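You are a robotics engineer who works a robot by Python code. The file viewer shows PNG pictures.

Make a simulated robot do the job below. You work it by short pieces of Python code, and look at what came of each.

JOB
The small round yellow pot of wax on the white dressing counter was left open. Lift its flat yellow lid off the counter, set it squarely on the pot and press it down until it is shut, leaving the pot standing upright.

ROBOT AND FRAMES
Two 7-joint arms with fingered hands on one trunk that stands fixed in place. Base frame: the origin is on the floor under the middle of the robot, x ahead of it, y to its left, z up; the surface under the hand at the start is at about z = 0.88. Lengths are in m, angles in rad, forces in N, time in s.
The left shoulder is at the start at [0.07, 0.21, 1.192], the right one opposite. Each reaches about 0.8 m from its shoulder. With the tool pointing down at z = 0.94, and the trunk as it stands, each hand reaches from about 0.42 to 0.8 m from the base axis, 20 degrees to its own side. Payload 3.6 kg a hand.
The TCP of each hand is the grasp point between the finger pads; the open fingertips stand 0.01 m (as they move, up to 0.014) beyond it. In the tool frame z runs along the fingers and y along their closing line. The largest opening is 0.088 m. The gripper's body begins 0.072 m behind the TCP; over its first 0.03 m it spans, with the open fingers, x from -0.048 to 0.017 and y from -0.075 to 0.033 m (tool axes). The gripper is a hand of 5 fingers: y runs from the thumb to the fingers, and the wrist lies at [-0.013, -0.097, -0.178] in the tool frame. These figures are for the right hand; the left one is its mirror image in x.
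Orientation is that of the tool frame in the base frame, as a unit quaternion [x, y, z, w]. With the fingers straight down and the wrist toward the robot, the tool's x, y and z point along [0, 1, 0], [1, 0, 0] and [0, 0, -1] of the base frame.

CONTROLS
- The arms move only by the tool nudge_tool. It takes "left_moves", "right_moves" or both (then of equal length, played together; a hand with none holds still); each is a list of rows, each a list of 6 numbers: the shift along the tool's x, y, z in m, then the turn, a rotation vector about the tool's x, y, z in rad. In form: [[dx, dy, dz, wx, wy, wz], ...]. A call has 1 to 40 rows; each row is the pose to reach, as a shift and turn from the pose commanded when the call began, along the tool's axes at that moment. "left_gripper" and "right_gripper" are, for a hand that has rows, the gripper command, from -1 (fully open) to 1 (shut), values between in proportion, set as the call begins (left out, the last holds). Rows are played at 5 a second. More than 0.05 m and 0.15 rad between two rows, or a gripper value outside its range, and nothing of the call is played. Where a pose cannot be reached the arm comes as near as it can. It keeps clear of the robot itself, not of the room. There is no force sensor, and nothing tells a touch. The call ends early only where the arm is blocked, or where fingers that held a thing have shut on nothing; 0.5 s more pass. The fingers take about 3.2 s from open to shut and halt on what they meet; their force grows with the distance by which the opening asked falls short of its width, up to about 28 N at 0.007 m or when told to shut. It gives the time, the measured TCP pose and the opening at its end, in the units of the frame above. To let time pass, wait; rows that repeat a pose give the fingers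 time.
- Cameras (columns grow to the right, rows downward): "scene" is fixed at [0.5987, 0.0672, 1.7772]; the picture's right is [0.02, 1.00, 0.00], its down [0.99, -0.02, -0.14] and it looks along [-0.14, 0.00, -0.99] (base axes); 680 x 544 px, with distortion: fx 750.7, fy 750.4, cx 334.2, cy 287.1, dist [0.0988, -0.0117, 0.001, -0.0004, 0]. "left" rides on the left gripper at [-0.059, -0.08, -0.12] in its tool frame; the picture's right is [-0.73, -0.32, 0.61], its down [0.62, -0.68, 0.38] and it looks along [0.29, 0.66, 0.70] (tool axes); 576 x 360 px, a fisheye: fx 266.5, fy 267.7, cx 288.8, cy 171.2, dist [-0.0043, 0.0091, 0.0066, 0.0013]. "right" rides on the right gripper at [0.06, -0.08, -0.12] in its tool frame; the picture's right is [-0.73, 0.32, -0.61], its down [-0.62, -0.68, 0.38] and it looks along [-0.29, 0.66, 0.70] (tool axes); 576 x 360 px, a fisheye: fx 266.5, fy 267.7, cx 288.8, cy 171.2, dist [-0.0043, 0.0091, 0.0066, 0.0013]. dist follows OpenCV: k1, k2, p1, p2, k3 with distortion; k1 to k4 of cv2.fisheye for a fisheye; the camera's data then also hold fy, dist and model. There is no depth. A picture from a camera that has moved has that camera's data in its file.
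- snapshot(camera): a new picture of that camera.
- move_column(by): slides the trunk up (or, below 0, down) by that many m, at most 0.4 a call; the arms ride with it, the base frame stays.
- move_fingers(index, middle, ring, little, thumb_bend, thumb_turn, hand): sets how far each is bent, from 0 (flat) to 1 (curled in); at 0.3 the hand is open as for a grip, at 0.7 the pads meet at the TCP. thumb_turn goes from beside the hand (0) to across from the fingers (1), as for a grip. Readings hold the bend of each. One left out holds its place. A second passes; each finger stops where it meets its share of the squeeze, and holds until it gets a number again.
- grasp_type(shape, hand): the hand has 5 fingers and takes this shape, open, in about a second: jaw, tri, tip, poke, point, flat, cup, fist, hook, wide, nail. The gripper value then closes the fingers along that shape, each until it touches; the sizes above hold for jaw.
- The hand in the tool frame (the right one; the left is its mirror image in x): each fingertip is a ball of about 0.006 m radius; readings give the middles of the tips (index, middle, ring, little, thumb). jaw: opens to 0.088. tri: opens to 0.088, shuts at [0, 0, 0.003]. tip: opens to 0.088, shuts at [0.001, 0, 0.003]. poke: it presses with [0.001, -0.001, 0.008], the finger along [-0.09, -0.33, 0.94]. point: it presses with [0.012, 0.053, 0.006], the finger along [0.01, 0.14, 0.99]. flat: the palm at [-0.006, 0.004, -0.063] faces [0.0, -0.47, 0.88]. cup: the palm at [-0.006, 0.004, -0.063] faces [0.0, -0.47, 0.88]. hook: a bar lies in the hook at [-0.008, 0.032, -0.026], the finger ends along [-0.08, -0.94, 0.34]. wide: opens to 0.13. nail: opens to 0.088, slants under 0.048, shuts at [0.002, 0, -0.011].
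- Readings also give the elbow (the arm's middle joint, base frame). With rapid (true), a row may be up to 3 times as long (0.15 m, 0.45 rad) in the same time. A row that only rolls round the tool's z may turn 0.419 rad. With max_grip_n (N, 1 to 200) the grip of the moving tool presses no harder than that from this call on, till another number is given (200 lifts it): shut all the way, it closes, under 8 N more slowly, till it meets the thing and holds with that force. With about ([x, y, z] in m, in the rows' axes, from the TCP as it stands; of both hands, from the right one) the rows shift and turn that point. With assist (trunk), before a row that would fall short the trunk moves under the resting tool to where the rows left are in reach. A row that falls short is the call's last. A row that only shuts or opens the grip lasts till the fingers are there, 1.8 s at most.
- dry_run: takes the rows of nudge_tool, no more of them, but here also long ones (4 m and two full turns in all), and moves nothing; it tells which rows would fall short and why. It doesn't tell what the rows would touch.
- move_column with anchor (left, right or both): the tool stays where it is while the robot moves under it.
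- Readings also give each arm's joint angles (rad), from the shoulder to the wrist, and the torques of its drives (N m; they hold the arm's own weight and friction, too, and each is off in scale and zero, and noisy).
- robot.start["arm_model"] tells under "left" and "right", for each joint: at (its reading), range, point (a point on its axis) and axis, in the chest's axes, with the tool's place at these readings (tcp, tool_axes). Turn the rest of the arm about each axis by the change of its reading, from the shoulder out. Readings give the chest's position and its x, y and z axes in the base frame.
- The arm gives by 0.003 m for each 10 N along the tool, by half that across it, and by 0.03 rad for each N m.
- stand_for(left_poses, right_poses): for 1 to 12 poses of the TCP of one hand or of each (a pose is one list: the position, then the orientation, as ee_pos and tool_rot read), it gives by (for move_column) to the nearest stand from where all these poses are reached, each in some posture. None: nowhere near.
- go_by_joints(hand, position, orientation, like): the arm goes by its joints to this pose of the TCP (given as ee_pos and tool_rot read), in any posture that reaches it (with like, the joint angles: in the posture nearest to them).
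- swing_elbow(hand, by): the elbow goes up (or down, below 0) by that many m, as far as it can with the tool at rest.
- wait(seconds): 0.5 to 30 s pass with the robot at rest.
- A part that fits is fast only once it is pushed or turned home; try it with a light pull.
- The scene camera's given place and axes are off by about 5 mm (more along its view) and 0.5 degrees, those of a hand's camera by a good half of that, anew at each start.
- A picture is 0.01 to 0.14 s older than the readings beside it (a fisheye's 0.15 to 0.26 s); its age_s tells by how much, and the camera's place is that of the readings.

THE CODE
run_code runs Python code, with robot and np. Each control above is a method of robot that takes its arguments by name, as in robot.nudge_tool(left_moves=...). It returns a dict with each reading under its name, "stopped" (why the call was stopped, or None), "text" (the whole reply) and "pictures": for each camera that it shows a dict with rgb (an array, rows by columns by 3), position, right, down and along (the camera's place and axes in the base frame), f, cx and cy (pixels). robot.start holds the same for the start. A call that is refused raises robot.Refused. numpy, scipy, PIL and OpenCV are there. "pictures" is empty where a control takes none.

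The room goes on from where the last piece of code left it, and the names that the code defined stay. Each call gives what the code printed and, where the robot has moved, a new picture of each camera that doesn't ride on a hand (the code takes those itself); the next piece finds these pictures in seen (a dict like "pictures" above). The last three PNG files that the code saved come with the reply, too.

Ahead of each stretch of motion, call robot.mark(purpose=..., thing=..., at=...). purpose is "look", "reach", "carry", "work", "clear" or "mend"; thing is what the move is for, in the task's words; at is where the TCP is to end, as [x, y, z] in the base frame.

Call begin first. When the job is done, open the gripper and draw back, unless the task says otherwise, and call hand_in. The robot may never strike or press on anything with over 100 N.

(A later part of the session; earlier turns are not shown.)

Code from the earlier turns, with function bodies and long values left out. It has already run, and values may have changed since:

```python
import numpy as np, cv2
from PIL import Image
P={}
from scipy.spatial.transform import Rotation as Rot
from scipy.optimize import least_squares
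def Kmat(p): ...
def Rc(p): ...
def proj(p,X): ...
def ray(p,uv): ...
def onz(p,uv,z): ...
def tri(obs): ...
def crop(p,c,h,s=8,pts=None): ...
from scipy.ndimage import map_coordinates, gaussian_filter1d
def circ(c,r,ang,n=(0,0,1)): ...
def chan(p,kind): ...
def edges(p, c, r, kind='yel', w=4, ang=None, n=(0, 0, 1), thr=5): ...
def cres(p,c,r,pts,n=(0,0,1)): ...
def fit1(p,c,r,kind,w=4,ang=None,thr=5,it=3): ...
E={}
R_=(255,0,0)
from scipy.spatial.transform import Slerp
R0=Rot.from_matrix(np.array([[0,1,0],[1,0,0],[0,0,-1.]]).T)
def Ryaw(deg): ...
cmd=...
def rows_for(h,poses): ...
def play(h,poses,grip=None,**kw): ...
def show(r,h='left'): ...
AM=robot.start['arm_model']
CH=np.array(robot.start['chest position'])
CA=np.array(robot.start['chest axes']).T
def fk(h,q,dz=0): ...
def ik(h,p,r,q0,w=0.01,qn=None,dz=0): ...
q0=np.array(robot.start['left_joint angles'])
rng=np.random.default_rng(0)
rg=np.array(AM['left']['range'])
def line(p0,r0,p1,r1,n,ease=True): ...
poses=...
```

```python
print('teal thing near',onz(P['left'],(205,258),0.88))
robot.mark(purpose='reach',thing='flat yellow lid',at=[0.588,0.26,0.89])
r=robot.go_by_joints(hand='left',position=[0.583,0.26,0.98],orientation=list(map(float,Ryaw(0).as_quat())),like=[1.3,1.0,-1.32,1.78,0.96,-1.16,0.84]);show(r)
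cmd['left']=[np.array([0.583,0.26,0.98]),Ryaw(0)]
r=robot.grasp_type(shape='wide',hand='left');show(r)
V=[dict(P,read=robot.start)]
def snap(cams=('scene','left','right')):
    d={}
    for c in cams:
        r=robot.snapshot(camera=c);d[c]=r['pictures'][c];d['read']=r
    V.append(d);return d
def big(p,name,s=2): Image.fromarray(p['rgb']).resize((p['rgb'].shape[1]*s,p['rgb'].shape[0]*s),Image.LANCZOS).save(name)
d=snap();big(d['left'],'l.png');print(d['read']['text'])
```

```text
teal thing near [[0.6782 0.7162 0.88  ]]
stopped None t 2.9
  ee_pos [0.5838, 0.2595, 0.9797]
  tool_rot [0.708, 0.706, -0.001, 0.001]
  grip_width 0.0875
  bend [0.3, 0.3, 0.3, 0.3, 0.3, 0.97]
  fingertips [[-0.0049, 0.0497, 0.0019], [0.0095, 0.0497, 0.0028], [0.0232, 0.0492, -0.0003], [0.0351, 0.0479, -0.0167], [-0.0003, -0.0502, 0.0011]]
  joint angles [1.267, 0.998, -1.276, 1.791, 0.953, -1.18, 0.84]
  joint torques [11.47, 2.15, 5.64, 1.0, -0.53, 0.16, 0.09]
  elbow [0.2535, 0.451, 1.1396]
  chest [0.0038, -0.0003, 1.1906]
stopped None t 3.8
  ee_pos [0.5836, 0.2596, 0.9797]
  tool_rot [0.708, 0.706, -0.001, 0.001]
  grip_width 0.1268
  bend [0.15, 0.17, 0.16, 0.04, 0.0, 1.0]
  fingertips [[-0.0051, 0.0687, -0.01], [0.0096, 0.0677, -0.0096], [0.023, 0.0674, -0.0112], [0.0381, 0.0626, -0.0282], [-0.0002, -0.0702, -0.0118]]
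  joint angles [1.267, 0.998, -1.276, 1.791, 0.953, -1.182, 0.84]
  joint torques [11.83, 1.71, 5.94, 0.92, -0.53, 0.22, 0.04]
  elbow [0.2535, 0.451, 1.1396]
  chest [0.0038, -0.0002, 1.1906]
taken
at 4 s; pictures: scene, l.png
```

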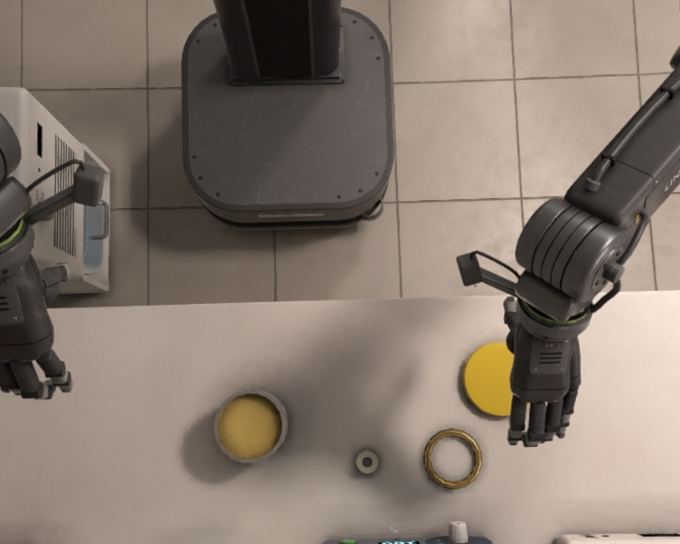

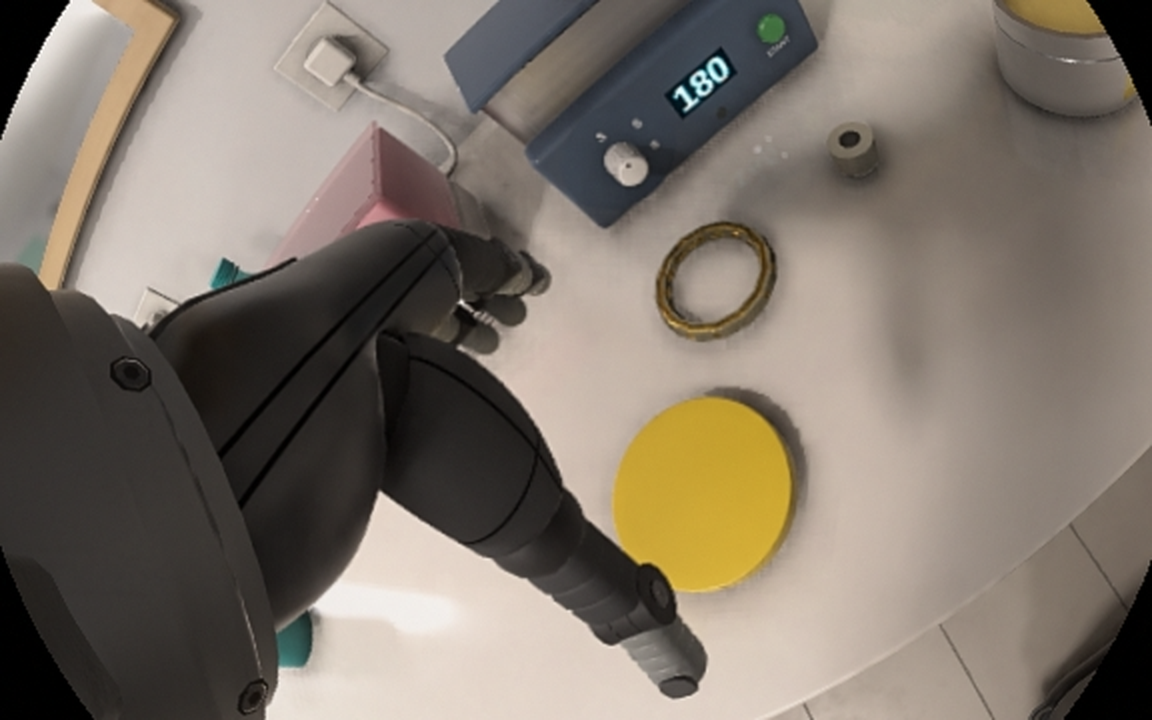

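```python
print(V[1]['read'].keys())
print({k:v for k,v in V[1]['left'].items() if k!='rgb'})
print({k:v for k,v in V[1]['right'].items() if k!='rgb'})
def grid(p,c,h,s):
    a=crop(p,c,h,s).copy();x0,y0=int(c[0]-h),int(c[1]-h)
    for u in range(x0,x0+2*h):
        if u%10==0: x=int((u-x0+.5)*s);cv2.line(a,(x,0),(x,8),(255,0,0),1);cv2.putText(a,str(u),(x-12,20),0,.4,(255,0,0),1)
    for v in range(y0,y0+2*h):
        if v%10==0: y=int((v-y0+.5)*s);cv2.line(a,(0,y),(8,y),(255,0,0),1);cv2.putText(a,str(v),(10,y+4),0,.4,(255,0,0),1)
    return a
def blob(p,c,rad,kind='nlum'):
    I=chan(p,kind) if kind!='green' else p['rgb'][...,1].astype(float)-p['rgb'][...,[0,2]].mean(2)
    c=np.array(c,float);yy,xx=np.mgrid[:I.shape[0],:I.shape[1]]
    for _ in range(5):
        m=np.hypot(xx-c[0],yy-c[1])<=rad;v=I[m];w=np.clip((v-v.min())/(v.max()-v.min()),.3,.7)-.3
        c=np.array([(xx[m]*w).sum(),(yy[m]*w).sum()])/w.sum()
    return c
pts_obs={'spool':[(0,'scene',blob(V[0]['scene'],(367,461.7),7.5)),(0,'left',blob(V[0]['left'],(403,84.7),4)),(0,'right',blob(V[0]['right'],(102.5,69.5),4.5)),(1,'left',blob(V[1]['left'],(424.5,69),7))],
 'green':[(0,'left',blob(V[0]['left'],(384,52),8,'green')),(0,'right',blob(V[0]['right'],(150,46),9,'green')),(1,'left',blob(V[1]['left'],(385,14),11,'green'))]}
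for k,o in pts_obs.items(): print(k,o,tri([(V[i][c],u) for i,c,u in o]),tri([(V[i][c],u) for i,c,u in o if c=='left']))
Image.fromarray(np.hstack([grid(V[1]['left'],(353,246),60,6),grid(V[1]['left'],(516,60),60,6)])).save('a.png')
Image.fromarray(np.hstack([grid(V[1]['left'],(385,73),20,9),grid(V[0]['left'],(380,90),20,9),grid(V[0]['right'],(118,52),20,9),grid(V[0]['scene'],(394,524),20,9)])).save('b.png')
```

```text
dict_keys(['stopped', 'text', 'taken', 'pictures'])
{'position': array([0.5035, 0.2009, 1.0996]), 'right': array([-0.3256, -0.7262, -0.6054]), 'down': array([-0.6799,  0.6248, -0.3838]), 'along': array([ 0.657 ,  0.2867, -0.6973]), 'f': 266.5, 'cx': 288.8, 'cy': 171.2, 'fy': 267.7, 'dist': array([-0.0043,  0.0091,  0.0066,  0.0013]), 'model': 'fisheye', 'age_s': 0.241}
{'position': array([ 0.4578, -0.1035,  1.2357]), 'right': array([ 0.3237, -0.7249,  0.6081]), 'down': array([-0.6822, -0.6241, -0.3809]), 'along': array([ 0.6556, -0.2916, -0.6966]), 'f': 266.5, 'cx': 288.8, 'cy': 171.2, 'fy': 267.7, 'dist': array([-0.0043,  0.0091,  0.0066,  0.0013]), 'model': 'fisheye', 'age_s': 0.197}
spool [(0, 'scene', array([366.8154, 461.6696])), (0, 'left', array([402.8516,  84.5527])), (0, 'right', array([102.6767,  69.2022])), (1, 'left', array([424.2934,  69.2463]))] (array([0.6786, 0.1055, 0.8991]), [array([2.78, 0.69]), array([ 0.62, -0.82]), array([-0.52,  1.6 ]), array([-0.59, -1.13])]) (array([0.6674, 0.1116, 0.9106]), [array([0.1 , 0.15]), array([-0.21, -0.29])])
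green [(0, 'left', array([383.1569,  51.4604])), (0, 'right', array([150.1972,  45.7045])), (1, 'left', array([385.0141,  13.7516]))] (array([0.7597, 0.0822, 0.9233]), [array([ 0.09, -0.42]), array([-0.51,  0.78]), array([-1.14, -0.11])]) (array([0.7543, 0.0841, 0.9265]), [array([0.35, 0.05]), array([-0.63, -0.07])])
at 4 s; pictures: a.png, b.png
```

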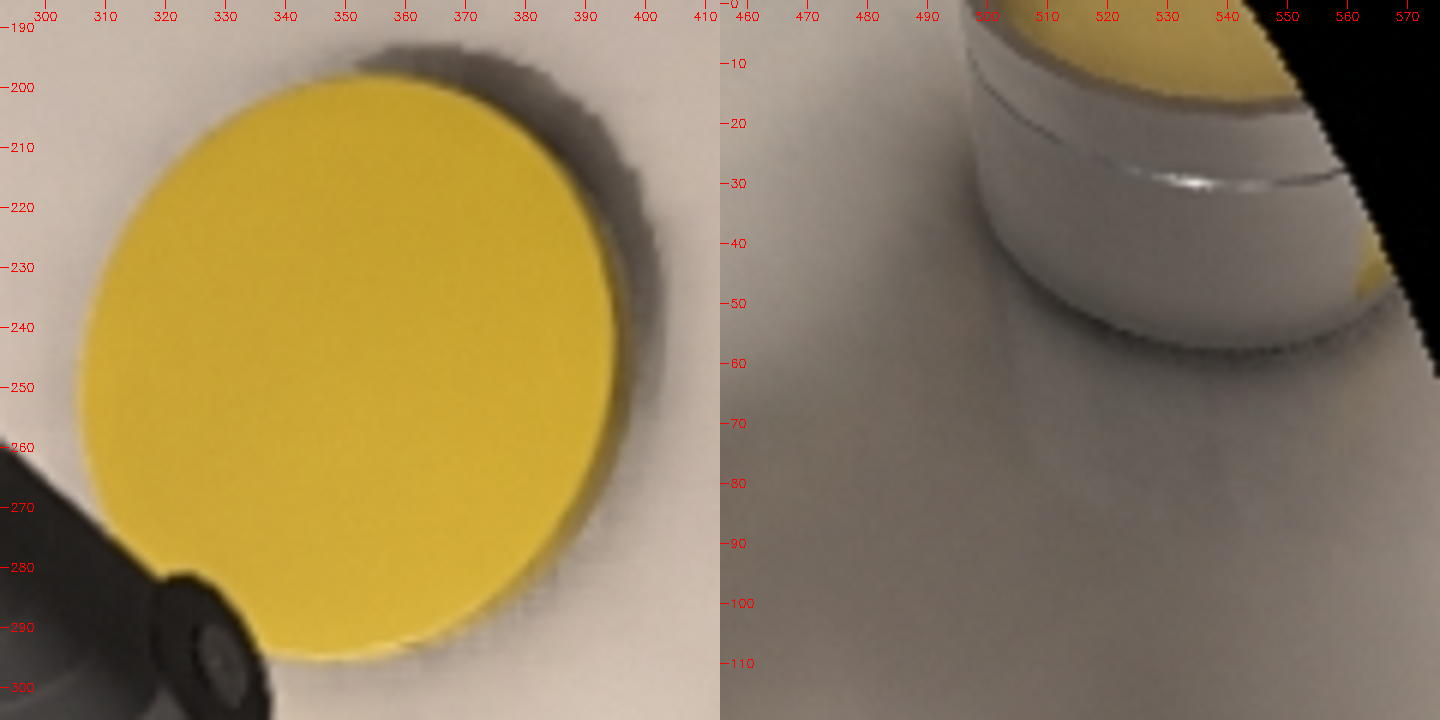

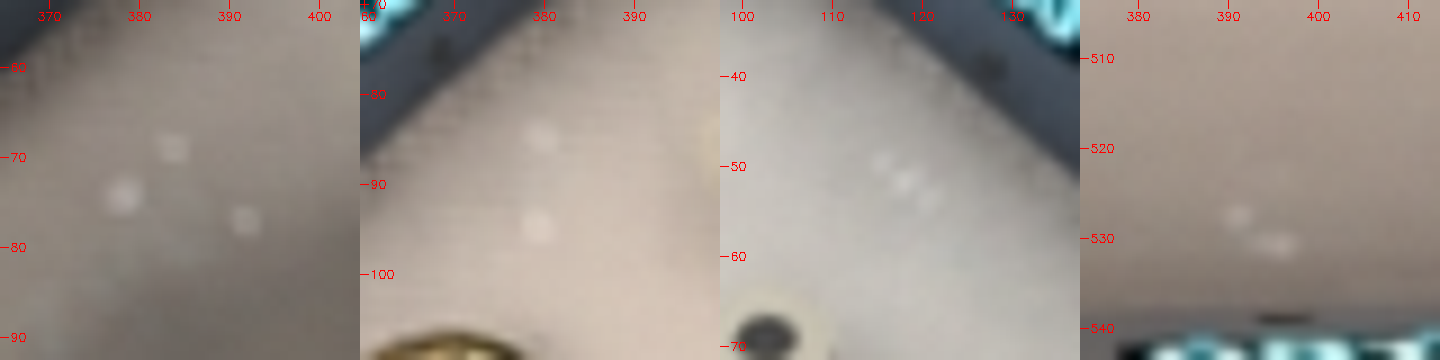

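```python
def adj(p,e,e2=None):
    q=dict(p);R=Rc(p);e=np.array(e)+(0 if e2 is None else e2)
    q['position']=p['position']+R@e[:3];R=R@Rot.from_rotvec(e[3:]).as_matrix()
    q['right'],q['down'],q['along']=R.T;return q
D=np.radians
circ_obs=[]
circ_obs.append((0,'scene','lid',E['scene','lid'],0.3))
for i,u in [(0,(366,172.5)),(1,(351,246))]:
    p=V[i]['left'];c=onz(p,u,0.891)[0]
    c,r,pts,sd=fit1(p,c,0.0425,'yel',ang=D(np.arange(-180,180,5)))
    a1=D(np.arange(-70,100,5)) if i==0 else D(np.arange(-40,100,5))
    p1=edges(p,c,r,'yel',2.5,a1)[0];p2=edges(p,c,r,'lum',2.5,D(np.arange(-150,-100,4)),thr=4)[0]
    pts=np.vstack([p1,p2]);circ_obs.append((i,'left','lid',pts,0.5))
    s=least_squares(lambda x:cres(p,[x[0],x[1],c[2]],x[2],pts),[c[0],c[1],r],x_scale=1e-3);print(i,s.x,s.fun.std())
# bangle centre line: ridge of darkness in blue
def ridge(p,c,r,w):
    ang=D(np.arange(0,360,8));u=proj(p,circ(c,r,ang));t=proj(p,circ(c,r,ang+1e-3))-u;t/=np.linalg.norm(t,axis=1)[:,None];nn=np.c_[t[:,1],-t[:,0]]
    I=chan(p,'sat');s=np.arange(-w,w+.01,.2);out=[]
    for ui,ni in zip(u,nn):
        q=ui+s[:,None]*ni;v=map_coordinates(I,[q[:,1],q[:,0]],order=1);ww=np.clip((v-v.min())/(v.max()-v.min()),.3,.55)-.3;out.append((q*ww[:,None]).sum(0)/ww.sum())
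    return np.array(out)
for i,cam,w in [(0,'scene',6),(0,'left',5),(0,'right',5),(1,'left',8)]:
    p=V[i][cam];c=np.array([0.678,0.204,0.886]);r=0.031
    for _ in range(3):
        pts=ridge(p,c,r,w);s=least_squares(lambda x:cres(p,[x[0],x[1],c[2]],x[2],pts),[c[0],c[1],r],x_scale=1e-3);c[:2]=s.x[:2];r=s.x[2]
    print('ring',i,cam,s.x,s.fun.std());circ_obs.append((i,cam,'ring',pts,1.0))
circ_obs.append((0,'scene','potin',E['scene','potin'],0.6))
circ_obs.append((0,'left','potout',E['left','potin'],0.8))
p=V[0]['right'];c=[0.638,-0.0215,0.93]
po=edges(p,c,0.0392,'nlum',2,D(np.arange(-50,100,5)),thr=3)[0];pi_=edges(p,c,0.0358,'sat',2.5,thr=3)[0]
circ_obs+= [(0,'right','potout',po,0.8),(0,'right','potin',pi_,0.8)]
Image.fromarray(crop(p,(143,137),45,10,[(R_,po),((0,255,0),pi_)])).save('a.png')
def bundle(circ_obs,pts_obs,extra=None,verbose=True):
    par={'scene':np.zeros(6),'left':np.zeros(6),'right':np.zeros(6),'lid':np.array([0.588,0.266,0.891,0.0425]),'ring':np.array([0.678,0.204,0.885,0.031]),'pot':np.array([0.633,-0.024,0.93,0.0355,0.0392])}
    if extra: par.update(extra[0])
    for k,o in pts_obs.items(): par[k]=tri([(V[i][c],u) for i,c,u in o])[0]
    views=sorted({(i,c) for i,c,*_ in circ_obs}|{(i,c) for o in pts_obs.values() for i,c,u in o})
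    for v in views:
        if v[1]!='scene': par[v]=np.zeros(6)
    keys=list(par);idx=np.cumsum([0]+[len(par[k]) for k in keys])
    def un(x): return {k:x[idx[j]:idx[j+1]] for j,k in enumerate(keys)}
    def f(x,rep=False):
        a=un(x);C={v:adj(V[v[0]][v[1]],a[v[1]],a.get(v)) for v in views};res=[]
        res.append(a['scene']/np.array([.004,.004,.008,.006,.006,.006]))
        for h in ['left','right']: res.append(a[h]/np.array([.002,.002,.003,.004,.004,.004]))
        for v in views:
            if v in a: res.append(a[v]/np.array([.0004]*3+[.0012]*3))
        for i,c,n,pts,sg in circ_obs:
            nn=(0,0,1)
            if n=='potin': cc,rr=a['pot'][:3],a['pot'][3]
            elif n=='potout': cc,rr=a['pot'][:3],a['pot'][4]
            elif n in('lid','ring'): cc,rr=a[n][:3],a[n][3]
            else: cc,rr,nn=extra[1](a,n,i,C)
            e=cres(C[i,c],cc,rr,pts,nn);res.append(e/sg*np.sqrt(30/max(len(e),30)))
            if rep: print(i,c,n,e.mean().round(2),e.std().round(2))
        for k,o in pts_obs.items():
            for i,c,u in o:
                e=proj(C[i,c],a[k])[0]-u;res.append(e/.35)
                if rep: print(i,c,k,e.round(2))
        if extra and len(extra)>2: res.append(extra[2](a,C))
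        return np.concatenate(res)
    s=least_squares(f,np.concatenate([par[k] for k in keys]),x_scale=1e-3,max_nfev=12)
    sd=un(np.sqrt(np.diag(np.linalg.pinv(s.jac.T@s.jac))));a=un(s.x)
    if verbose:
        f(s.x,True)
        for k in keys: print(k,a[k],'+-',sd[k])
    return a
B=bundle(circ_obs,pts_obs)
```

```text
0 [0.5899 0.2681 0.0424] 0.08540476987841292
1 [0.5884 0.2676 0.043 ] 0.10304108704381398
ring 0 scene [0.6772 0.2015 0.0291] 0.2843327580725778
ring 0 left [0.6786 0.2075 0.0293] 0.1254463118052204
ring 0 right [0.6819 0.2066 0.0288] 0.16624508010053082
ring 1 left [0.6781 0.2063 0.0294] 0.42013901165434575
0 scene lid -0.03 0.09
0 left lid 0.12 0.12
1 left lid -0.0 0.11
0 scene ring -0.03 0.28
0 left ring -0.01 0.14
0 right ring 0.13 0.17
1 left ring -0.03 0.42
0 scene potin -0.02 0.25
0 left potout 0.02 0.25
0 right potout -0.02 0.2
0 right potin 0.04 0.46
0 scene spool [-0.02 -0.13]
0 left spool [0.08 0.08]
0 right spool [0.14 0.03]
1 left spool [-0.15 -0.03]
0 left green [0.11 0.1 ]
0 right green [ 0.06 -0.09]
1 left green [-0.01 -0.  ]
scene [ 0.002   0.     -0.0001 -0.0006  0.0049  0.008 ] +- [0.0031 0.0031 0.0031 0.0037 0.0036 0.0029]
left [-0.0002 -0.0013  0.0022 -0.0008  0.002  -0.0039] +- [0.0016 0.0016 0.0021 0.0025 0.0024 0.0027]
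right [-0.0004  0.0011 -0.0024 -0.0017  0.0001 -0.0001] +- [0.0016 0.0016 0.0022 0.0035 0.0032 0.0029]
lid [0.5895 0.2664 0.8928 0.0423] +- [0.002  0.0018 0.0024 0.0002]
ring [0.679  0.2062 0.8868 0.0291] +- [0.0021 0.0018 0.0025 0.0002]
pot [ 0.6329 -0.0221  0.9316  0.0354  0.0391] +- [0.0021 0.0016 0.0025 0.0002 0.0003]
spool [0.6786 0.107  0.8999] +- [0.0021 0.0017 0.0024]
green [0.7591 0.0828 0.9239] +- [0.0024 0.0017 0.0025]
(0, 'left') [ 0.0002 -0.0001 -0.0001  0.0001  0.0008 -0.0003] +- [0.0004 0.0004 0.0004 0.0011 0.0011 0.0011]
(0, 'right') [-0.      0.     -0.     -0.0002  0.     -0.    ] +- [0.0004 0.0004 0.0004 0.0012 0.0012 0.0012]
(1, 'left') [-0.0002  0.      0.0001 -0.0001 -0.0006 -0.0001] +- [0.0004 0.0004 0.0004 0.0011 0.0011 0.0011]
at 4 s; pictures: a.png
```

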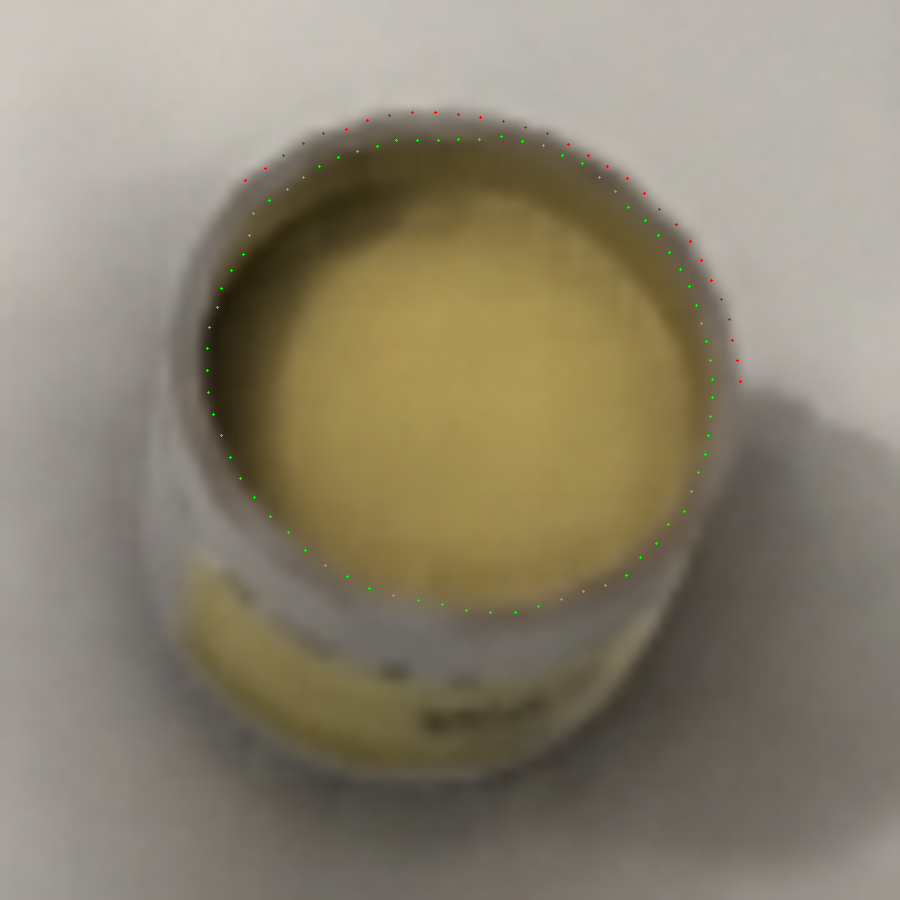

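```python
def cam(i,c): return adj(V[i][c],B[c])
A=D(np.arange(0,360,6));G_=(0,255,0);B_=(0,0,255)
L=B['lid'];PT=B['pot']
def ov(p,c,r,n=(0,0,1)): return proj(p,circ(c,r,A,n))
p=cam(0,'right');a=crop(p,(20,50),30,10,[(R_,ov(p,L[:3],L[3])),(G_,ov(p,L[:3]-[0,0,.010],L[3])),(B_,ov(p,L[:3]-[0,0,.014],L[3]))])
p=cam(1,'left');b=crop(p,(380,260),30,10,[(R_,ov(p,L[:3],L[3])),(G_,ov(p,L[:3]-[0,0,.010],L[3])),(B_,ov(p,L[:3]-[0,0,.014],L[3]))])
c=crop(p,(530,40),50,6,[(R_,ov(p,PT[:3],PT[4])),(G_,ov(p,PT[:3]-[0,0,.014],PT[4])),(B_,ov(p,PT[:3]-[0,0,.05],PT[4]+.001))])
Image.fromarray(np.hstack([a,b,c])).save('a.png')
def tipsim(p,rd,s=2,h='left'):
    a=np.array(Image.fromarray(p['rgb']).resize((p['rgb'].shape[1]*s,p['rgb'].shape[0]*s),Image.BICUBIC))
    X=Rot.from_quat(rd[h+'_tool_rot']).apply(np.array(rd[h+'_fingertips']))+rd[h+'_ee_pos']
    for x in X:
        n=x-p['position']
        for u in proj(p,circ(x,0.006,D(np.arange(0,360,15)),n)): cv2.circle(a,(int((u[0]+.5)*s),int((u[1]+.5)*s)),1,R_,-1)
    return a
rd1={'left_tool_rot':[0.708,0.706,-0.001,0.001],'left_ee_pos':[0.5836,0.2596,0.9797],'left_fingertips':[[-0.0051,0.0687,-0.01],[0.0096,0.0677,-0.0096],[0.023,0.0674,-0.0112],[0.0381,0.0626,-0.0282],[-0.0002,-0.0702,-0.0118]]}
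a=tipsim(cam(1,'left'),rd1,4)[400:1440,800:1520];b=tipsim(cam(0,'left'),robot.start,4)[400:1440,800:1520];c=tipsim(cam(1,'scene'),rd1,6)[1700:2740,2950:3550]
Image.fromarray(np.hstack([a,b,c])).save('b.png')
```

```text
at 4 s; pictures: a.png
```

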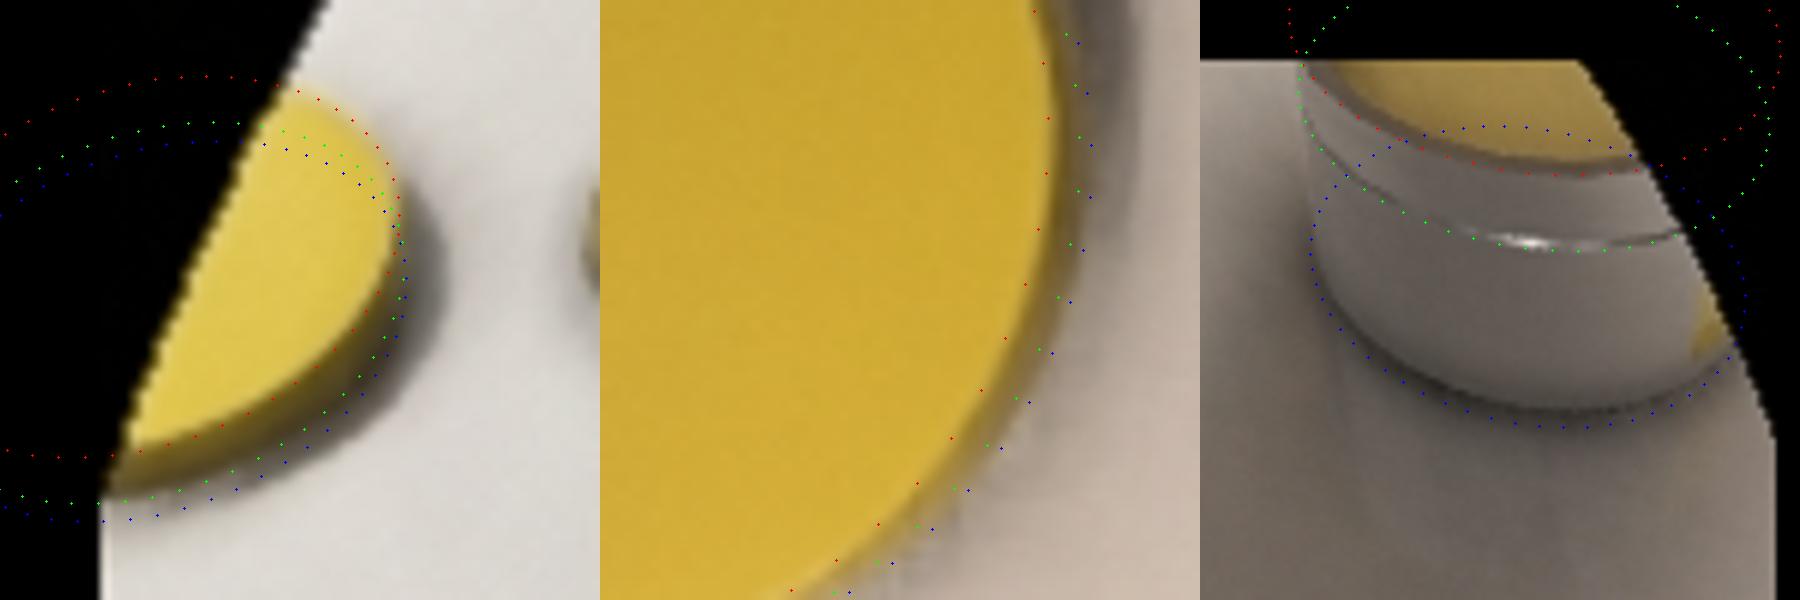

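View /workdir/runs/start0/b.png

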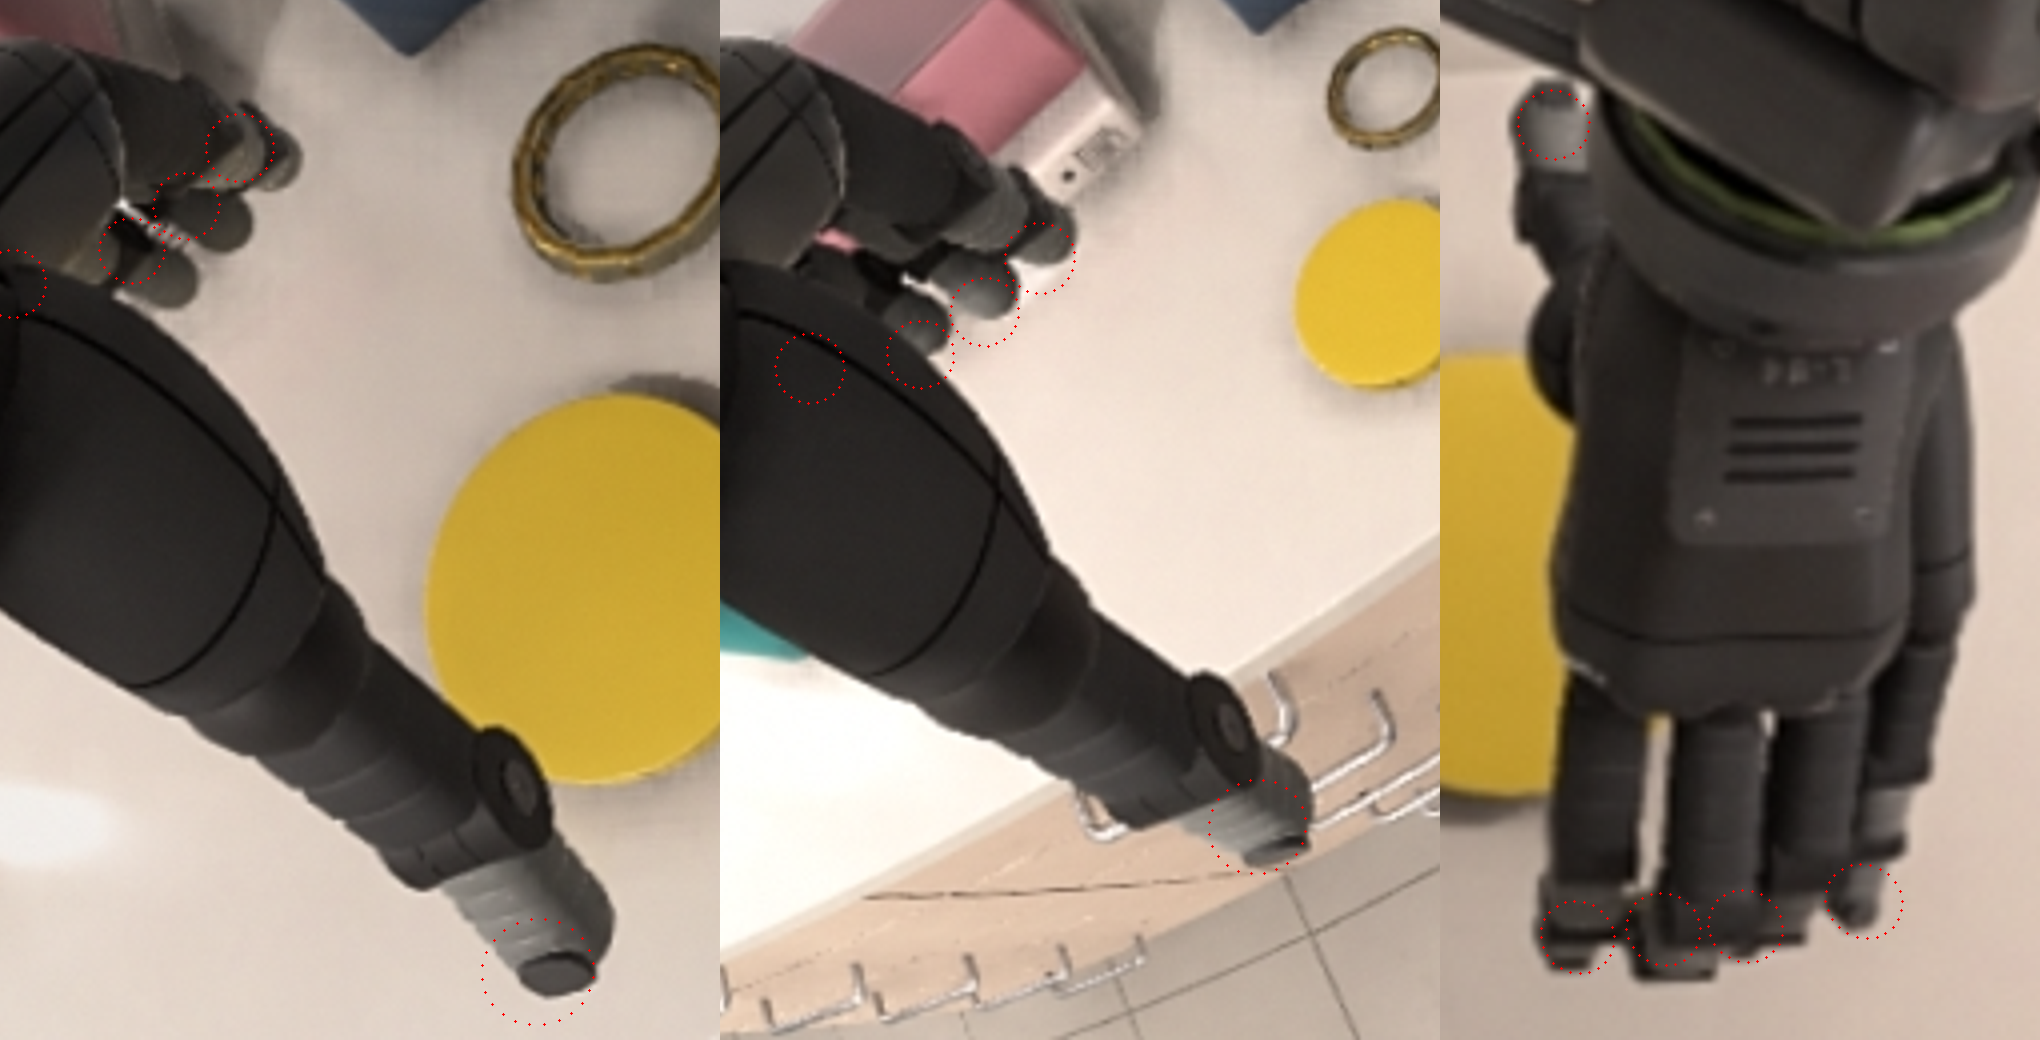

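```python
TILT=Rot.from_rotvec([-np.radians(0.9),0,0])   # thumb side a little lower, so all tips are level
def Rg(yaw): return Ryaw(yaw)*TILT
print(Rg(0).apply([[0,-0.05,0.001],[0.009,0.05,0.003]]))
r=play('left',line(*cmd['left'],[0.5895,0.2614,0.904],Rg(0),7),grip=-0.53)
d=snap();d['read']=r;big(d['left'],'l.png')
p=cam(2,'left');Image.fromarray(crop(p,proj(p,L[:3])[0],110,4,[(R_,ov(p,L[:3],L[3])),(G_,ov(p,L[:3]-[0,0,.0095],L[3]))])).save('a.png')
```

```text
[[-0.05    0.     -0.0018]
 [ 0.05    0.009  -0.0022]]
stopped None t 5.9
  ee_pos [0.5896, 0.262, 0.9029]
  tool_rot [0.708, 0.707, 0.004, 0.005]
  grip_width 0.098
  bend [0.27, 0.27, 0.26, 0.21, 0.13, 0.97]
  fingertips [[-0.005, 0.0548, -0.0015], [0.0088, 0.055, 0.0003], [0.0231, 0.0561, -0.003], [0.0364, 0.0543, -0.0203], [0.0004, -0.0564, -0.0025]]
  joint angles [1.122, 0.96, -1.312, 1.71, 0.81, -1.025, 0.885]
  joint torques [11.74, 2.27, 5.48, 0.96, -0.52, 0.21, 0.0]
  elbow [0.2512, 0.4479, 1.1127]
  chest [0.0038, -0.0003, 1.1906]
at 6 s; pictures: scene, l.png, a.png
```

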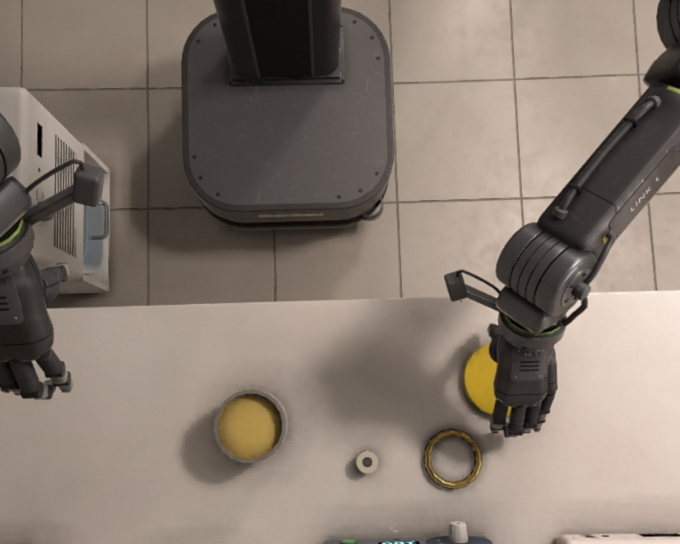

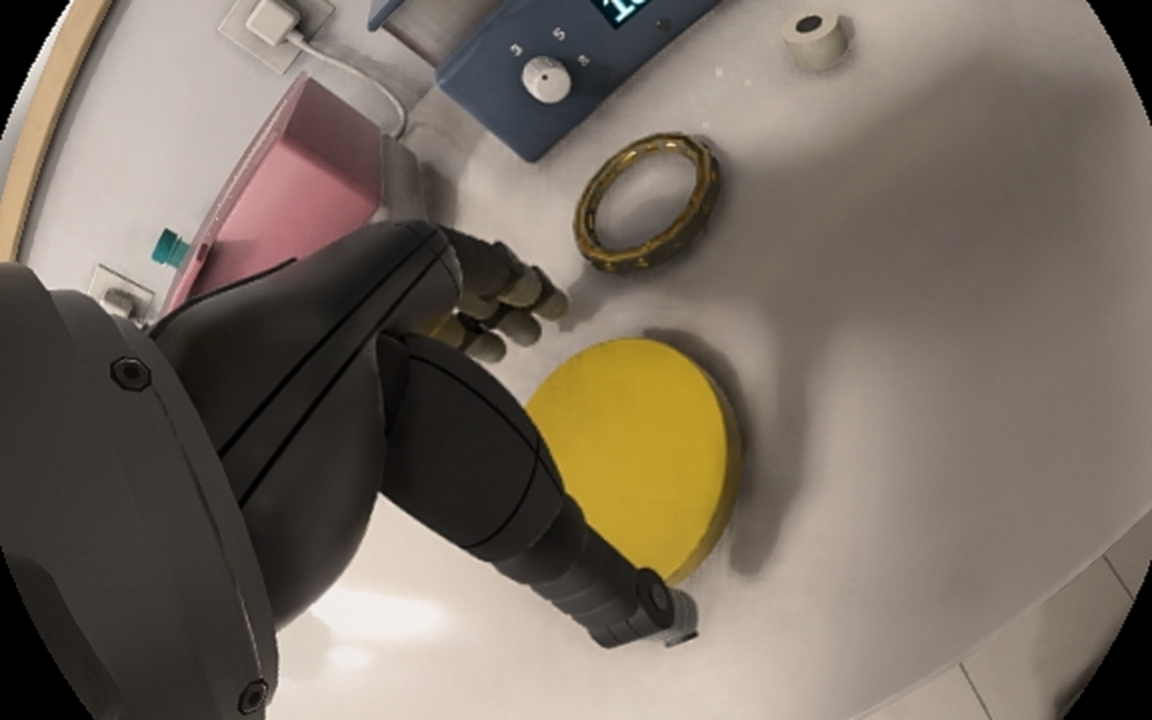

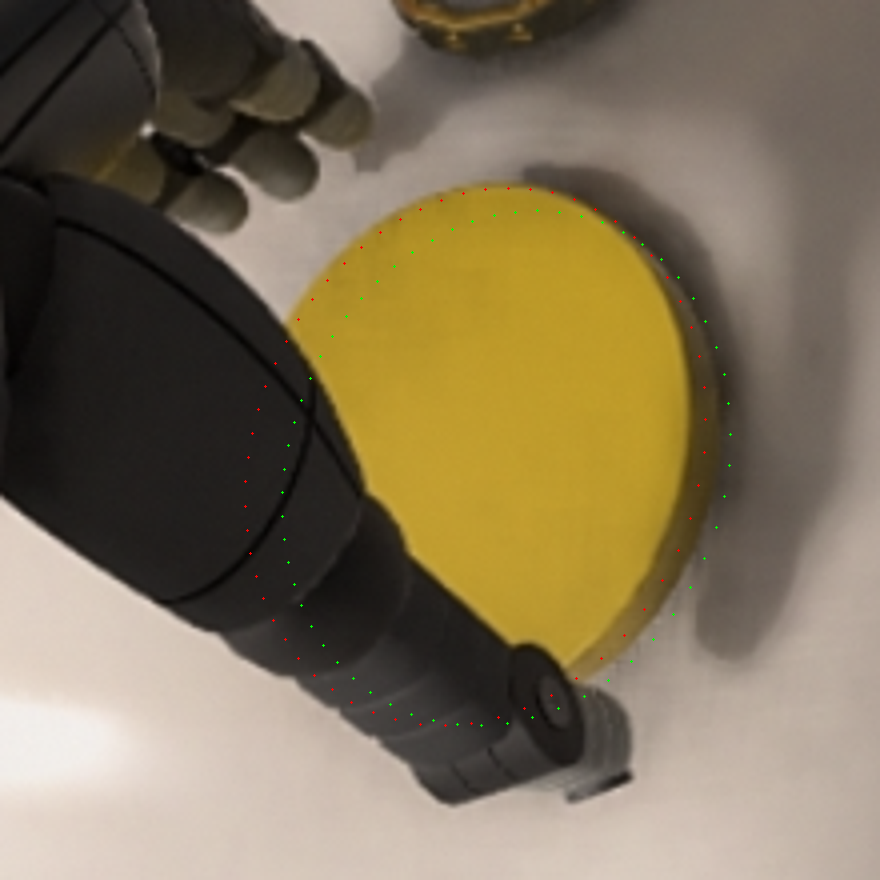

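```python
p2=robot.snapshot(camera='left')['pictures']['left'];print(p2['position'],V[2]['left']['position'],p2['along'],V[2]['left']['along'],np.abs(p2['rgb'].astype(int)-V[2]['left']['rgb']).mean())
V[2]['left']=p2
p=cam(2,'left')
e1=edges(p,L[:3],L[3],'yel',5,D(np.arange(-25,55,3)))[0];e2=edges(p,L[:3],L[3]-.002,'lum',5,D(np.arange(-130,-50,3)),thr=4)[0]
e3=edges(p,L[:3]-[0,0,.0095],L[3]-.001,'sat',4,D(np.arange(-155,-90,3)),thr=4)[0]
Image.fromarray(crop(p,proj(p,L[:3])[0],80,6,[(R_,e1),(G_,e2),(B_,e3)])).save('a.png')
pts_obs['spool'].append((2,'left',blob(p2,(404,11.5),8)))
circ_obs.append((2,'left','lid',e1,0.5));circ_obs.append((2,'left','lidface',e2,0.5));circ_obs.append((2,'left','lidbot',e3,0.7))
# split the earlier left views' near edge into face and bottom, too
co=[o for o in circ_obs if not(o[1]=='left' and o[2]=='lid' and o[0]<2)]
for i in (0,1):
    q=cam(i,'left')
    co.append((i,'left','lid',edges(q,L[:3],L[3],'yel',2.5,D(np.arange(-40,100,5)))[0],0.5))
    co.append((i,'left','lidface',edges(q,L[:3],L[3],'lum',2.5,D(np.arange(-150,-100,4)),thr=4)[0],0.5))
q=cam(0,'right')
co.append((0,'right','lidface',edges(q,L[:3],L[3],'lum',2.5,D(np.arange(-130,-40,4)),thr=4)[0],0.5))
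co.append((0,'right','lidbot',edges(q,L[:3]-[0,0,.0095],L[3],'sat',2.5,D(np.arange(-130,-60,4)),thr=4)[0],0.7))
def ex(a,n,i,C):
    l=a['lid'];x=a['lidx']
    if n=='lidface': return l[:3],l[3]-x[0],(0,0,1)
    if n=='lidbot': return l[:3]-[0,0,x[1]],l[3],(0,0,1)
B=bundle(co,pts_obs,({'lidx':np.array([0.001,0.01])},ex))
```

```text
[0.5096 0.203  1.0229] [0.5096 0.203  1.0229] [ 0.6655  0.2882 -0.6885] [ 0.6655  0.2882 -0.6885] 2.174848894032922
0 scene lid -0.04 0.09
0 scene ring 0.01 0.29
0 left ring -0.0 0.14
0 right ring 0.13 0.24
1 left ring -0.08 0.43
0 scene potin -0.02 0.25
0 left potout 0.08 0.25
0 right potout -0.05 0.2
0 right potin 0.02 0.47
2 left lid 0.06 1.65
2 left lidface 0.02 0.5
2 left lidbot 0.17 1.36
0 left lid 0.07 0.09
0 left lidface 0.21 0.1
1 left lid -0.06 0.12
1 left lidface -0.2 0.19
0 right lidface 0.05 0.28
0 right lidbot -0.04 0.54
0 scene spool [-0.15 -0.15]
0 left spool [0.12 0.11]
0 right spool [ 0.13 -0.02]
1 left spool [-0.26  0.08]
2 left spool [ 0.01 -0.06]
0 left green [0.17 0.05]
0 right green [ 0.06 -0.13]
1 left green [-0.02  0.04]
scene [ 0.0026  0.0006 -0.0045 -0.0015  0.0062  0.0089] +- [0.0031 0.0031 0.0027 0.0037 0.0036 0.0029]
left [-0.0003 -0.0013  0.0016 -0.0004 -0.0053  0.0007] +- [0.0016 0.0016 0.0021 0.0023 0.002  0.0025]
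right [-0.0005  0.0013 -0.0021 -0.0004  0.0006  0.003 ] +- [0.0016 0.0016 0.0021 0.0032 0.0031 0.0028]
lid [0.5917 0.269  0.8926 0.0426] +- [0.0019 0.0017 0.0021 0.0001]
ring [0.6818 0.2084 0.886  0.0293] +- [0.002  0.0017 0.0022 0.0002]
pot [ 0.6351 -0.0213  0.9298  0.0356  0.0394] +- [0.002  0.0015 0.0024 0.0002 0.0003]
lidx [-0.0001  0.0108] +- [0.0002 0.0005]
spool [0.6811 0.1085 0.8986] +- [0.002  0.0016 0.0022]
green [0.7619 0.0839 0.9231] +- [0.0023 0.0017 0.0023]
(0, 'left') [ 0.0003 -0.0002 -0.0002  0.0004  0.0013 -0.0006] +- [0.0004 0.0004 0.0004 0.001  0.001  0.001 ]
(0, 'right') [-0.      0.0001 -0.     -0.      0.0001  0.0003] +- [0.0004 0.0004 0.0004 0.0012 0.0012 0.0012]
(1, 'left') [-0.0007 -0.0001  0.0011  0.0003 -0.0015  0.0001] +- [0.0003 0.0003 0.0003 0.001  0.0011 0.001 ]
(2, 'left') [ 0.0004  0.0002 -0.0009 -0.0008 -0.0003  0.0006] +- [0.0003 0.0003 0.0004 0.0011 0.0011 0.0011]
at 6 s; pictures: a.png
```

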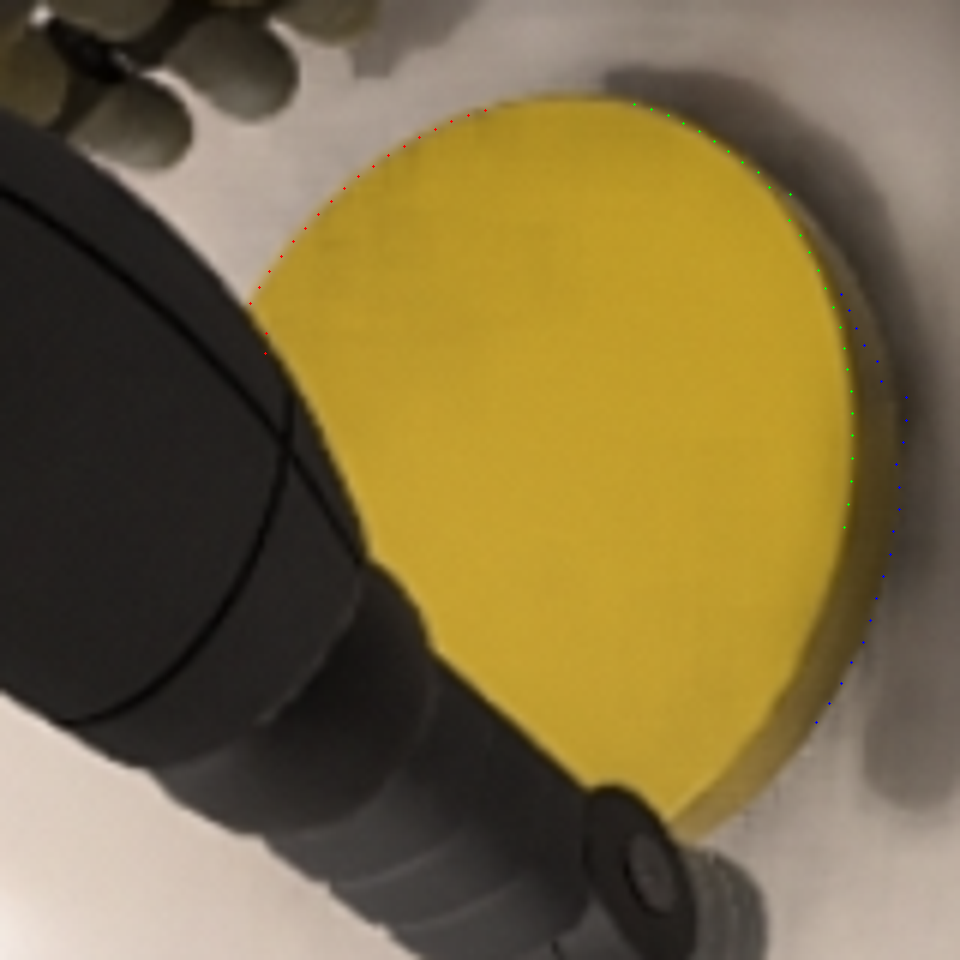

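```python
L=B['lid'];p=adj(V[2]['left'],B['left'],B[(2,'left')])
co=[o for o in co if o[0]!=2]
e1=edges(p,L[:3],L[3],'yel',2.5,D(np.arange(-45,45,3)))[0];e2=edges(p,L[:3],L[3],'lum',2.5,D(np.arange(-150,-85,3)),thr=3)[0]
e3=edges(p,L[:3]-[0,0,.0105],L[3],'sat',2.5,D(np.arange(-160,-115,3)),thr=4)[0]
co+=[(2,'left','lid',e1,.5),(2,'left','lidface',e2,.5),(2,'left','lidbot',e3,.7),(2,'left','ring',ridge(p,B['ring'][:3],B['ring'][3],10),2.0)]
B=bundle(co,pts_obs,({'lidx':np.array([0.001,0.01])},ex))
```

```text
0 scene lid -0.0 0.09
0 scene ring -0.03 0.29
0 left ring -0.0 0.13
0 right ring 0.1 0.2
1 left ring -0.03 0.41
0 scene potin 0.0 0.25
0 left potout 0.06 0.24
0 right potout -0.05 0.22
0 right potin -0.02 0.46
0 left lid 0.04 0.08
0 left lidface 0.12 0.1
1 left lid -0.06 0.11
1 left lidface -0.18 0.16
0 right lidface 0.05 0.27
0 right lidbot -0.11 0.51
2 left lid 0.05 0.42
2 left lidface 0.04 0.13
2 left lidbot 0.03 0.37
2 left ring 0.02 0.63
0 scene spool [ 0.01 -0.06]
0 left spool [0.08 0.2 ]
0 right spool [0.14 0.06]
1 left spool [-0.23  0.09]
2 left spool [ 0.09 -0.15]
0 left green [0.13 0.08]
0 right green [ 0.05 -0.07]
1 left green [-0.03 -0.01]
scene [ 0.0025  0.0002 -0.0034 -0.002   0.0053  0.0053] +- [0.0031 0.0031 0.0027 0.0037 0.0036 0.0029]
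left [-0.0003 -0.0005  0.0027  0.0015 -0.0021 -0.0026] +- [0.0016 0.0016 0.0021 0.0023 0.002  0.0025]
right [ 0.0005  0.0012 -0.0022 -0.0001 -0.0007  0.0012] +- [0.0016 0.0016 0.0021 0.0031 0.0031 0.0028]
lid [0.5909 0.2682 0.8927 0.0425] +- [0.0019 0.0017 0.0021 0.0001]
ring [0.681  0.2081 0.8863 0.0292] +- [0.002  0.0017 0.0022 0.0002]
pot [ 0.6353 -0.0216  0.9298  0.0356  0.0394] +- [0.002  0.0015 0.0024 0.0002 0.0003]
lidx [0.0005 0.0099] +- [0.0002 0.0005]
spool [0.6809 0.1085 0.8985] +- [0.002  0.0016 0.0022]
green [0.7617 0.0839 0.9231] +- [0.0023 0.0017 0.0023]
(0, 'left') [ 0.0002 -0.     -0.0001 -0.0002  0.0007 -0.0003] +- [0.0004 0.0004 0.0004 0.001  0.001  0.001 ]
(0, 'right') [ 0.      0.     -0.     -0.     -0.0001  0.0001] +- [0.0004 0.0004 0.0004 0.0012 0.0012 0.0012]
(1, 'left') [-0.0008 -0.0001  0.0009  0.0003 -0.0016  0.    ] +- [0.0003 0.0003 0.0003 0.001  0.0011 0.001 ]
(2, 'left') [ 0.0006  0.0001 -0.0008  0.      0.0007  0.0001] +- [0.0003 0.0003 0.0004 0.0011 0.0011 0.0011]
at 6 s; pictures: none, as the robot has not moved
```

```python
L=B['lid'];PT=B['pot']
def Jv(q,h='left'):
    q=np.array(q);T=fk(h,q)[0]
    return np.array([(fk(h,q+1e-5*np.eye(7)[i])[0]-T)/1e-5 for i in range(7)]).T
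def fz(r,r0,h='left'):
    dt=np.array(r[h+'_joint torques'])-r0[h+'_joint torques'];J=Jv(r[h+'_joint angles'],h);w=1/np.array([.4,.4,.3,.3,.06,.06,.06])
    F=np.linalg.lstsq(-(J*w).T,dt*w,rcond=None)[0]
    return (-(J[2]*w)@(dt*w)/((J[2]*w)**2).sum()).round(1),F.round(1)
rfree=r
r=play('left',line(*cmd['left'],[0.591,0.2625,0.890],Rg(0),4))
print(fz(r,rfree))
d=snap();d['read']=r
p=cam(3,'left');Image.fromarray(crop(p,proj(p,L[:3])[0],110,4,[(R_,ov(p,L[:3],L[3])),(G_,ov(p,L[:3]-[0,0,.01],L[3]))])).save('a.png')
```

```text
stopped None t 7.2
  ee_pos [0.5917, 0.2632, 0.8891]
  tool_rot [0.708, 0.707, 0.004, 0.005]
  grip_width 0.0981
  bend [0.27, 0.26, 0.26, 0.21, 0.12, 0.97]
  fingertips [[-0.005, 0.0548, -0.0015], [0.0088, 0.055, 0.0003], [0.0231, 0.0561, -0.003], [0.0364, 0.0543, -0.0203], [0.0004, -0.0564, -0.0025]]
  joint angles [1.098, 0.951, -1.316, 1.682, 0.791, -0.993, 0.885]
  joint torques [11.75, 2.42, 5.4, 1.11, -0.57, 0.25, 0.09]
  elbow [0.2501, 0.4443, 1.1036]
  chest [0.0038, -0.0003, 1.1906]
(np.float64(-0.3), array([-0.4,  0.1,  0.1]))
at 7 s; pictures: scene, a.png
```

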